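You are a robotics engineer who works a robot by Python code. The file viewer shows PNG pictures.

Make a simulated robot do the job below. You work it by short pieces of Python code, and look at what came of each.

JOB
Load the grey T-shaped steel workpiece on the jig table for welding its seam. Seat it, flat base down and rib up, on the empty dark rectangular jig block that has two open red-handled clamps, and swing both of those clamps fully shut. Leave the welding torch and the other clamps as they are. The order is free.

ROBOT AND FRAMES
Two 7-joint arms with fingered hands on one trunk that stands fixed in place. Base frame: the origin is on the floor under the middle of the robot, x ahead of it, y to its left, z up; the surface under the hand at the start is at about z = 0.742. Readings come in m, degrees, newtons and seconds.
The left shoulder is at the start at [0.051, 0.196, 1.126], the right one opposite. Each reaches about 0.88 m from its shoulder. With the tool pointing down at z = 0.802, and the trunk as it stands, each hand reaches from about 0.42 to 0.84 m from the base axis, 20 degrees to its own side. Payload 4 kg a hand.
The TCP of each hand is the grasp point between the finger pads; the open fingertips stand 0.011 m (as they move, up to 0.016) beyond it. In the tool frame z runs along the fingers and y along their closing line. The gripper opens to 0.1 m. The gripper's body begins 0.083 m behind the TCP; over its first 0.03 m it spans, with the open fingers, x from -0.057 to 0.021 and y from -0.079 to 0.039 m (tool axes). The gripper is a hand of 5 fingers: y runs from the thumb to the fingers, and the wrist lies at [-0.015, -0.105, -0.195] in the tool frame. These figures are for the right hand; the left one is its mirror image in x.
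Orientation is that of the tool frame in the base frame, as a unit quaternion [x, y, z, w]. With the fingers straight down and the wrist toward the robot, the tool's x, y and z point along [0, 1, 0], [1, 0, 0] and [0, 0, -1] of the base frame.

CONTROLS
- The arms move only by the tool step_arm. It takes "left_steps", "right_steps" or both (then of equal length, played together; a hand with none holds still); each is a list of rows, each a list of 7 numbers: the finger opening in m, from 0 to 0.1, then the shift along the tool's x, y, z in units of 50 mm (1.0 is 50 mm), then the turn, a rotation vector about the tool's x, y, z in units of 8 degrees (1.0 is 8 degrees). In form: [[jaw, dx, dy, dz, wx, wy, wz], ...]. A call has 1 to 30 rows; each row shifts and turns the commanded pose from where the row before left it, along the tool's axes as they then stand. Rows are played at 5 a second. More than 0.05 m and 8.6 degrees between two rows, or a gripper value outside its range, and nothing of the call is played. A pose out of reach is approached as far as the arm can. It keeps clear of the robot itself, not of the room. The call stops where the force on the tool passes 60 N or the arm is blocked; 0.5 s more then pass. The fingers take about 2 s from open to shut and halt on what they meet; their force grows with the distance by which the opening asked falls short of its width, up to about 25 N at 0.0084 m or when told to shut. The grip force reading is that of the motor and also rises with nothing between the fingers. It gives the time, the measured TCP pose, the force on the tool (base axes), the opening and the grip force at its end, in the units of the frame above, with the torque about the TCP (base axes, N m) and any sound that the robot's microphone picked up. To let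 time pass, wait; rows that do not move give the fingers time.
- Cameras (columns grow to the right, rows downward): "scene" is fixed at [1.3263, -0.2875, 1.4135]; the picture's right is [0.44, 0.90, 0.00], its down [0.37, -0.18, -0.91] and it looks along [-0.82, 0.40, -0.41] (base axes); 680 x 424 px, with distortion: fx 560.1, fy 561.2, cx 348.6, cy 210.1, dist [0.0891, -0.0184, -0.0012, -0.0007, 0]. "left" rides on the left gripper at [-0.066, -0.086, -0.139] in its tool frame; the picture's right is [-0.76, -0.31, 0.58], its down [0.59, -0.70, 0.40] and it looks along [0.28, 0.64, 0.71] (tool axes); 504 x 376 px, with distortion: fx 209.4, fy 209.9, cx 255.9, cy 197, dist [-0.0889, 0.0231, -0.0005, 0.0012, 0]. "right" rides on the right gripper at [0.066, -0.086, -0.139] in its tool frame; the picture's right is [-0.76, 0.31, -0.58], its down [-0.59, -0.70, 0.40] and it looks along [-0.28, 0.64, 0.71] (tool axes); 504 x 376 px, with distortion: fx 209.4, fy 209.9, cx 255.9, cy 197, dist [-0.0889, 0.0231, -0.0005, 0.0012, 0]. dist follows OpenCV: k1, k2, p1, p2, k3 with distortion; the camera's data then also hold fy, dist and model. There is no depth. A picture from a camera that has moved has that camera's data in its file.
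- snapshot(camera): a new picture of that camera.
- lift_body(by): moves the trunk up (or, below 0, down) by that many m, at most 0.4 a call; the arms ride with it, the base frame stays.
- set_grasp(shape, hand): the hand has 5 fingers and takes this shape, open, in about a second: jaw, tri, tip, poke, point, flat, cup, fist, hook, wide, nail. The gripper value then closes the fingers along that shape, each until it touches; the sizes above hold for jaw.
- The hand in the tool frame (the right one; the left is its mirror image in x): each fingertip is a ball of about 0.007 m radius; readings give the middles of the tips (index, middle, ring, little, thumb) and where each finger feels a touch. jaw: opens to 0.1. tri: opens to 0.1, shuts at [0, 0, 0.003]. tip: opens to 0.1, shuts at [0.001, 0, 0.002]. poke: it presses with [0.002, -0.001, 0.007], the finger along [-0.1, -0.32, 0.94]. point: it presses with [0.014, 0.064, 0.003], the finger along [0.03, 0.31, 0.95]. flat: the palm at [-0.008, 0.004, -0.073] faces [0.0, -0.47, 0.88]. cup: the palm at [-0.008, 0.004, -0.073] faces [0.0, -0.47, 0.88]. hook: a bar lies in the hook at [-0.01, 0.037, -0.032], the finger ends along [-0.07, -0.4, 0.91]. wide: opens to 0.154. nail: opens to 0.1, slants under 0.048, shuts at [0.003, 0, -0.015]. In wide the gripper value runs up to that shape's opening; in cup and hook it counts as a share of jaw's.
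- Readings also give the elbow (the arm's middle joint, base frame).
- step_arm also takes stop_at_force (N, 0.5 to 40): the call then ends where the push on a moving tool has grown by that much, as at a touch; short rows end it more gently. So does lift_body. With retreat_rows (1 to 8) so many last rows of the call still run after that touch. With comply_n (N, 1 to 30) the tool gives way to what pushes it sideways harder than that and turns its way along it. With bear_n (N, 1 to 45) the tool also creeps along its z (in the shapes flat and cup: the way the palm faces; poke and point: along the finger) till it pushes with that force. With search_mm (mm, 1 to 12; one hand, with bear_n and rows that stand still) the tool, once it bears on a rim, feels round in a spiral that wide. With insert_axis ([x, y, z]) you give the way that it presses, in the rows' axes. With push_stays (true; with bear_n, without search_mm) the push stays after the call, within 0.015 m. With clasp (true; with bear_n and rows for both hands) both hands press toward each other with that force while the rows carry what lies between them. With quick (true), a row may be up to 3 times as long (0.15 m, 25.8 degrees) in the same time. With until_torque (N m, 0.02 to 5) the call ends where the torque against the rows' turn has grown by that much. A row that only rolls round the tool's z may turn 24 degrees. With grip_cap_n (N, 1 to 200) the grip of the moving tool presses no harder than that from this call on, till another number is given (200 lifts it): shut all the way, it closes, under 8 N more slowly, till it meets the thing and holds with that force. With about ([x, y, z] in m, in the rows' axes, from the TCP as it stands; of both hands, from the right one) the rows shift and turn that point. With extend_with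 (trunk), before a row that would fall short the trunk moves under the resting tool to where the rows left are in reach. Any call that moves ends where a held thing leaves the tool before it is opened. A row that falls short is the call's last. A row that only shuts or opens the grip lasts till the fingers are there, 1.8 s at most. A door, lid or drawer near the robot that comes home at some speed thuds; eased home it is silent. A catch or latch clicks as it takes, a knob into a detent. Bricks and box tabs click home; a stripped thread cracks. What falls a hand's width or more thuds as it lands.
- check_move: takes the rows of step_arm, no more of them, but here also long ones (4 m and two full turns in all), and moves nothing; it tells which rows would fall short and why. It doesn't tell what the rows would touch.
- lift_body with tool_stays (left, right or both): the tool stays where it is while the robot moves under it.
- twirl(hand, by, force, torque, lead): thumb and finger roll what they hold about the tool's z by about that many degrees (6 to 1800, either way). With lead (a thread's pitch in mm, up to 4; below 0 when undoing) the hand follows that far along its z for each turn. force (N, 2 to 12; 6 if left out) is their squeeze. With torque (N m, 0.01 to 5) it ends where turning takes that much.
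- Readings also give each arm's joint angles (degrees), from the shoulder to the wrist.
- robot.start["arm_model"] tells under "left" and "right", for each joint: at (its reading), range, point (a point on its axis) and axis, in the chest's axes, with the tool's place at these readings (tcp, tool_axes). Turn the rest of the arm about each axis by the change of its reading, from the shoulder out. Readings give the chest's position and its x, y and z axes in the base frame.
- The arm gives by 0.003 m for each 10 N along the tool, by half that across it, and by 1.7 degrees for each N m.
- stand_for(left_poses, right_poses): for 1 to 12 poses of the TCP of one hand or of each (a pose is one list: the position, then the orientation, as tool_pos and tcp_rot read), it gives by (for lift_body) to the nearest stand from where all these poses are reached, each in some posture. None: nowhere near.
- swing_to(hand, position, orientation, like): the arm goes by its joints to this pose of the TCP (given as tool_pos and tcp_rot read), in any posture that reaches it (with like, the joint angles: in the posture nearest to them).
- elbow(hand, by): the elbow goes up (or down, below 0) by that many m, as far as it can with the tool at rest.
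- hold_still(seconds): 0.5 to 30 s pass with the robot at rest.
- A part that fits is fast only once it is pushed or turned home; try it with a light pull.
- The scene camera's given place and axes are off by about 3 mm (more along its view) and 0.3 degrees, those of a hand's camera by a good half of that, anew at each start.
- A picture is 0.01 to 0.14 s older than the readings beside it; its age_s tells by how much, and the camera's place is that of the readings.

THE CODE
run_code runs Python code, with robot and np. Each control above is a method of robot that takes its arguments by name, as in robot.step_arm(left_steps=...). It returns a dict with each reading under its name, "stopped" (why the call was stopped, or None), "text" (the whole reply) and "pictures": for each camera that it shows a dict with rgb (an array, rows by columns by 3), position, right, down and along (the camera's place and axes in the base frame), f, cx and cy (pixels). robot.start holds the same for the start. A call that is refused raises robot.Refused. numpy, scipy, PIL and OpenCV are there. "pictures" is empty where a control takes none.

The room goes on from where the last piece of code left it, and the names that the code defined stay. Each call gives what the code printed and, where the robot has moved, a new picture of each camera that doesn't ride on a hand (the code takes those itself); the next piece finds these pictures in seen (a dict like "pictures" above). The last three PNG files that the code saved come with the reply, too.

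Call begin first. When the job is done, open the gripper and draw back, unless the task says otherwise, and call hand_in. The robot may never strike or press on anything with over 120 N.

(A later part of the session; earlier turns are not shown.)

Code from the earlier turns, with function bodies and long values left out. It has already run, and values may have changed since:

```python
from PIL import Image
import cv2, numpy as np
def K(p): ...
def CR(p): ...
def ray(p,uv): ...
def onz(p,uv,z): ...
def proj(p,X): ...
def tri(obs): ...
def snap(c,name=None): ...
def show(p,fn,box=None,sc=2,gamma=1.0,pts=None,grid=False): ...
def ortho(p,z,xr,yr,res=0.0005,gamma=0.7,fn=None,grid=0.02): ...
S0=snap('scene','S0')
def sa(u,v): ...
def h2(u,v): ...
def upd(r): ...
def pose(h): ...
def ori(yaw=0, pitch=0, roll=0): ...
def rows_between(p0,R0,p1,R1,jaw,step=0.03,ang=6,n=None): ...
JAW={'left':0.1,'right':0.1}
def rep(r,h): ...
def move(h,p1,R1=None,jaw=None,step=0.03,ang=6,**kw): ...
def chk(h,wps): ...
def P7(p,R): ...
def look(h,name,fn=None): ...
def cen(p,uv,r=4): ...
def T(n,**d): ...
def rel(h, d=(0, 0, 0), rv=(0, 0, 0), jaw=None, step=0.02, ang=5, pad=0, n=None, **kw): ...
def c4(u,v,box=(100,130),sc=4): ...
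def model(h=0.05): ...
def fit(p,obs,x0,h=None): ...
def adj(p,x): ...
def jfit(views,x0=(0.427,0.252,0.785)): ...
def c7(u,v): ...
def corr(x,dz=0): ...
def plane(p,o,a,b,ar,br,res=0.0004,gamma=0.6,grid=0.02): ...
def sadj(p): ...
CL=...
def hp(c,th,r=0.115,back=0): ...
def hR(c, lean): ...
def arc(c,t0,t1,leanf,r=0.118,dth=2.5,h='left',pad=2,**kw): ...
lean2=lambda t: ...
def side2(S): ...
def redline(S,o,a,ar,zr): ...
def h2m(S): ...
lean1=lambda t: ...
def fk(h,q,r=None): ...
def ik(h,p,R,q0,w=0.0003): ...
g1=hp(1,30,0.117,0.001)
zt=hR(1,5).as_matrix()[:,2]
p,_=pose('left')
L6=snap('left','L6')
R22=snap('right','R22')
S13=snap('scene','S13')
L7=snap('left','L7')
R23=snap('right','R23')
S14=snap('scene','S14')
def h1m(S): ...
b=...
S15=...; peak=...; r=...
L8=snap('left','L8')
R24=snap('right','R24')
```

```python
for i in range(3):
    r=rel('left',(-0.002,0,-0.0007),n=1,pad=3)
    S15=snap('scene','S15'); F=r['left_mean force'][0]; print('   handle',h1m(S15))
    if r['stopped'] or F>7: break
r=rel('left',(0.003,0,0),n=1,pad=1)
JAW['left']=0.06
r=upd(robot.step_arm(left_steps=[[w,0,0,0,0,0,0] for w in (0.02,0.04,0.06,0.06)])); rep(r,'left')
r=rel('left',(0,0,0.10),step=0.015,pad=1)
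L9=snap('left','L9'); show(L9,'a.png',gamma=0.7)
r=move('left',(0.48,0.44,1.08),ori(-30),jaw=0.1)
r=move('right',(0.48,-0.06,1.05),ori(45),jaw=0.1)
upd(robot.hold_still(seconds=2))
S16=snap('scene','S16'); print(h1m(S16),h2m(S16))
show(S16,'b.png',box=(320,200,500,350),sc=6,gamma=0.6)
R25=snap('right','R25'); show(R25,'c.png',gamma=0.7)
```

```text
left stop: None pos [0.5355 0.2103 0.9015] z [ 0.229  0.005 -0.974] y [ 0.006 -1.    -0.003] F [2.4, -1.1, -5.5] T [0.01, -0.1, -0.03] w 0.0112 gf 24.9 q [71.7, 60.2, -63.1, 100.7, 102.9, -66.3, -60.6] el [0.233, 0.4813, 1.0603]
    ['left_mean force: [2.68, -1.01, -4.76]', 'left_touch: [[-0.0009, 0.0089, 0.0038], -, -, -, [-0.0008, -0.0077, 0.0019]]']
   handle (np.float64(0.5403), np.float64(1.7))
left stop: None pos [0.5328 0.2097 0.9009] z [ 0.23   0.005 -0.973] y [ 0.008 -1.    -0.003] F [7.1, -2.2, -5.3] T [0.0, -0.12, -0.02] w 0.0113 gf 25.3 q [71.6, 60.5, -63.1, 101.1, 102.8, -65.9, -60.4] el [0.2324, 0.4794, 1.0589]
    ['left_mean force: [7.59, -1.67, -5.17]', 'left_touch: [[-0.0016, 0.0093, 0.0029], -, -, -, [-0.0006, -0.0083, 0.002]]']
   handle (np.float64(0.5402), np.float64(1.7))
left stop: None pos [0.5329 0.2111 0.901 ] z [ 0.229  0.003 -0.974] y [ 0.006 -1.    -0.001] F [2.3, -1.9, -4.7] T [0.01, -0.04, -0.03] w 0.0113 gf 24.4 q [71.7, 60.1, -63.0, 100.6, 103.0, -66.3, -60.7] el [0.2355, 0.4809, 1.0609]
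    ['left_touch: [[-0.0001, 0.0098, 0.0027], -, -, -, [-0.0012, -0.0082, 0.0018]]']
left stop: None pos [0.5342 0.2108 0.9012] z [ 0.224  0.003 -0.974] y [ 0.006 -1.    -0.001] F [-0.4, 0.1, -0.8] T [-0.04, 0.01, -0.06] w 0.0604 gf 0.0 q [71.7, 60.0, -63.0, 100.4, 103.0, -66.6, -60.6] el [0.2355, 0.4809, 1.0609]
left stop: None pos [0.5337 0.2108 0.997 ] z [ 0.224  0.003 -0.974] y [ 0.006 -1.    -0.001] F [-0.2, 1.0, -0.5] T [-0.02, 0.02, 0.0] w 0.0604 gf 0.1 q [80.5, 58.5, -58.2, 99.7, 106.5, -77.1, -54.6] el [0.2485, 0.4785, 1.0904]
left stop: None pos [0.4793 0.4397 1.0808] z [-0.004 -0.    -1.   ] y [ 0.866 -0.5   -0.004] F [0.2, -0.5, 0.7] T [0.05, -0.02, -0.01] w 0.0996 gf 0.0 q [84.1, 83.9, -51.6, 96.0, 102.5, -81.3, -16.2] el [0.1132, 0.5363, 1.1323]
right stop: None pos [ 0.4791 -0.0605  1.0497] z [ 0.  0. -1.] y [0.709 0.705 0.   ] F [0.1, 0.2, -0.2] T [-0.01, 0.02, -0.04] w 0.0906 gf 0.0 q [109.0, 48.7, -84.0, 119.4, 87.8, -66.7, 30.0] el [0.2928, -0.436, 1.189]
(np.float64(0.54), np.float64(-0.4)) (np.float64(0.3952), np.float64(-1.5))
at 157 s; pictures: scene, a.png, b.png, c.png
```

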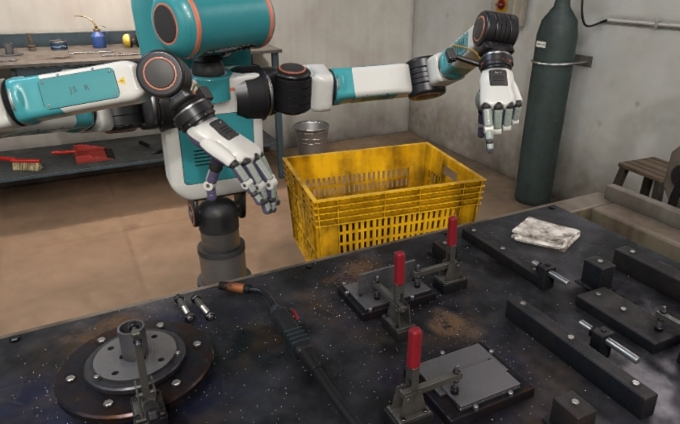

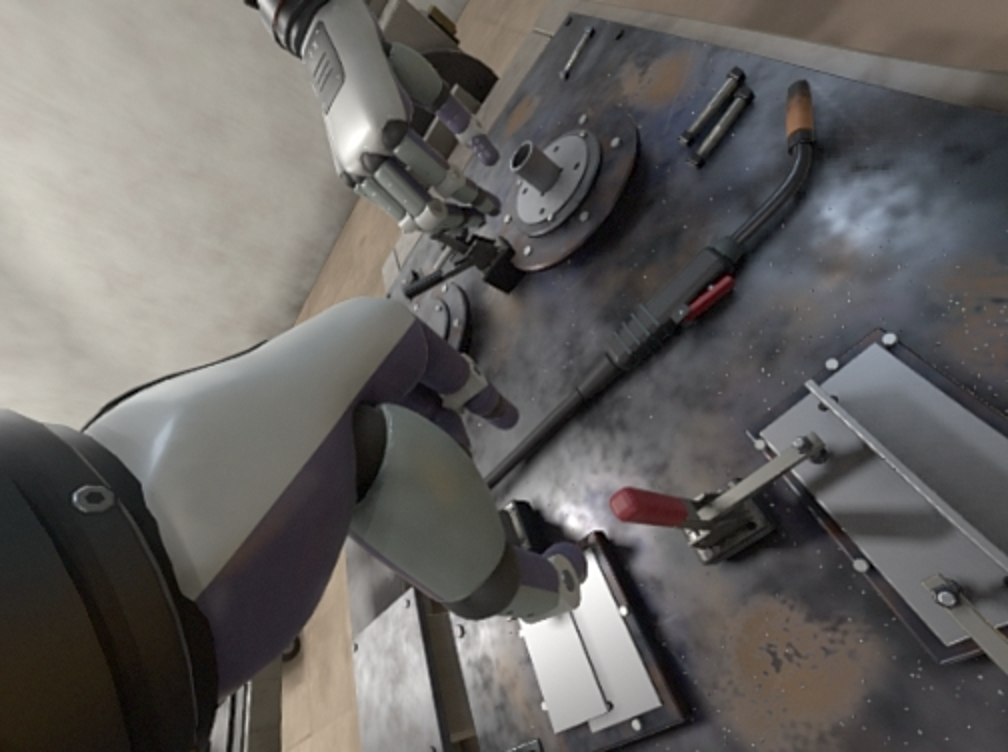

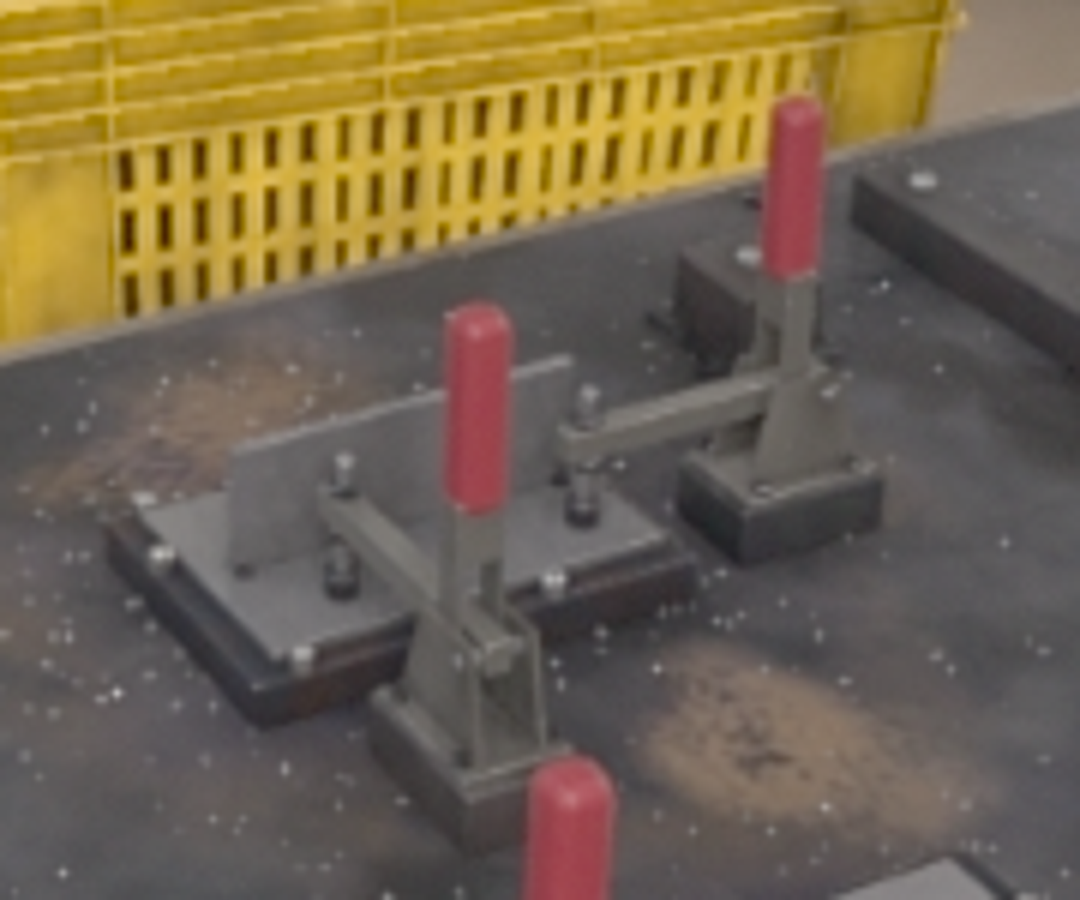

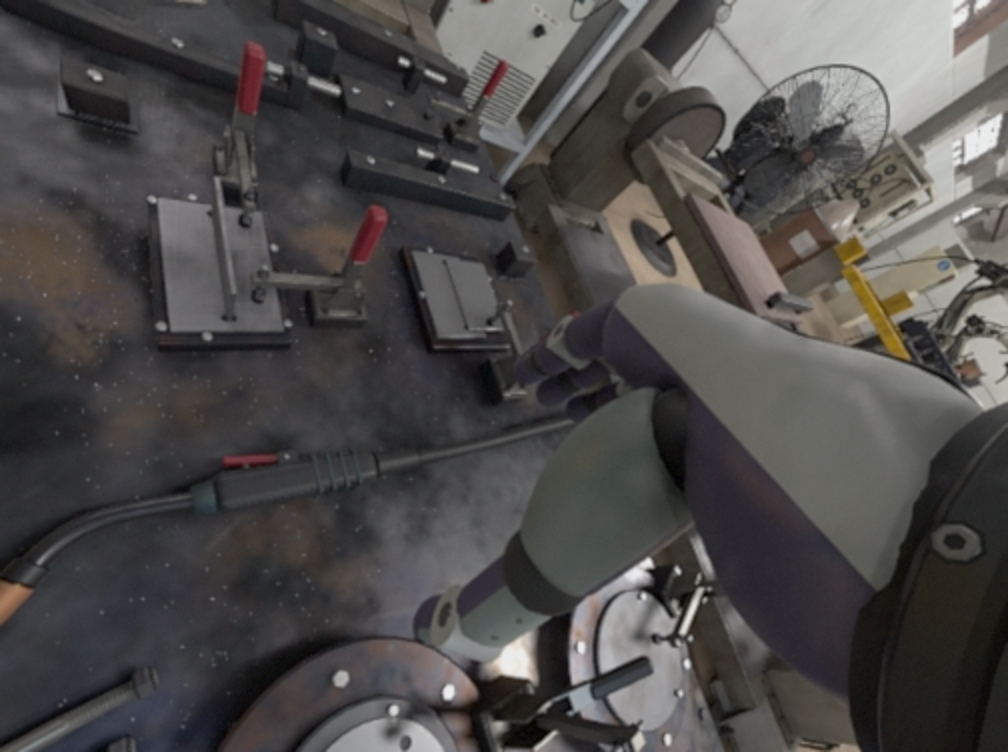

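```python
A=cv2.GaussianBlur(S0['rgb'].astype(np.float32),(3,3),0);B=cv2.GaussianBlur(S16['rgb'].astype(np.float32),(3,3),0)
D=np.clip(np.abs(A-B*A[300:].mean()/B[300:].mean()).max(2)*5,0,255).astype(np.uint8)
Image.fromarray(D).resize((1360,848)).save('a.png')
```

```text
at 157 s; pictures: a.png
```

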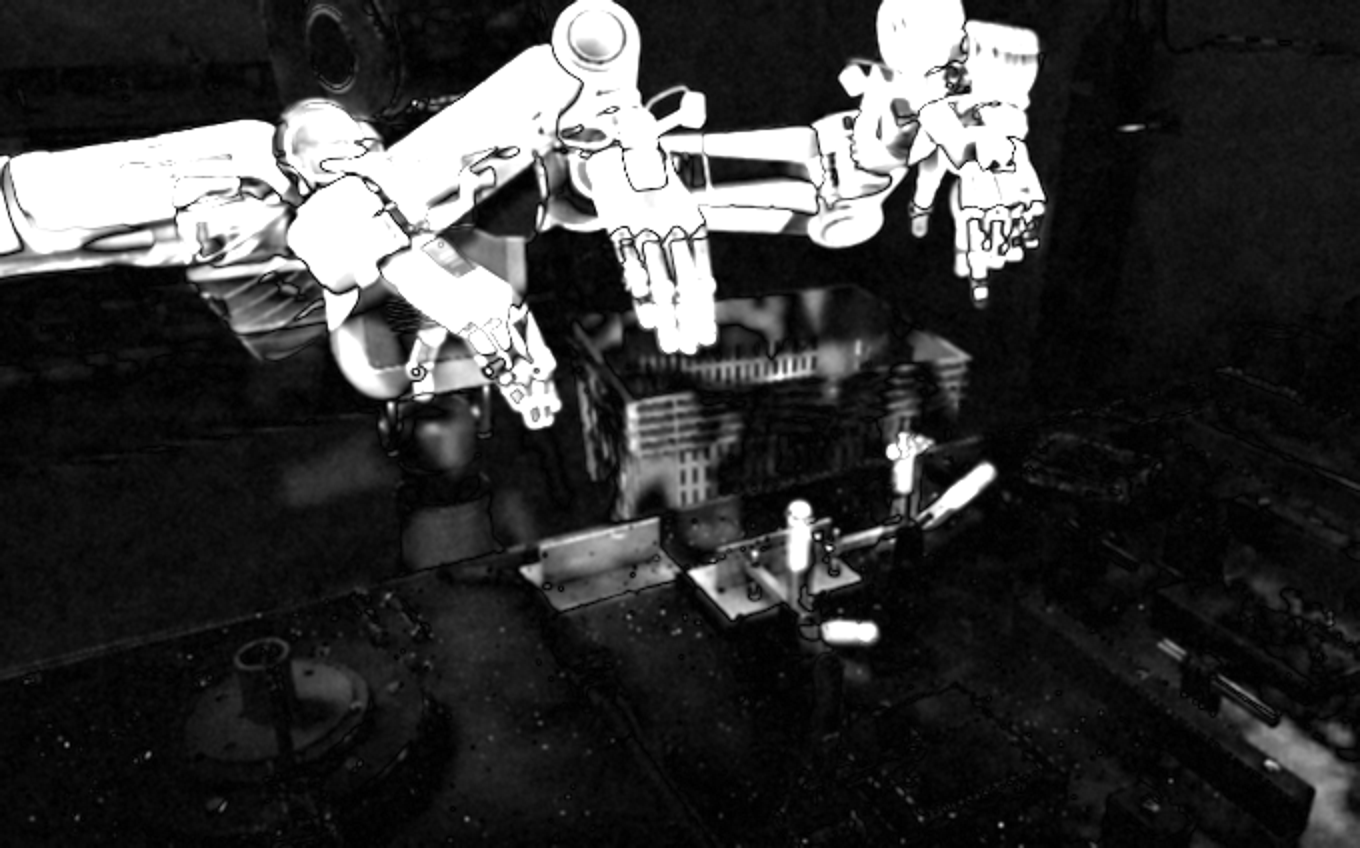

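Request:
hand_in()

```text
Handed in.
```

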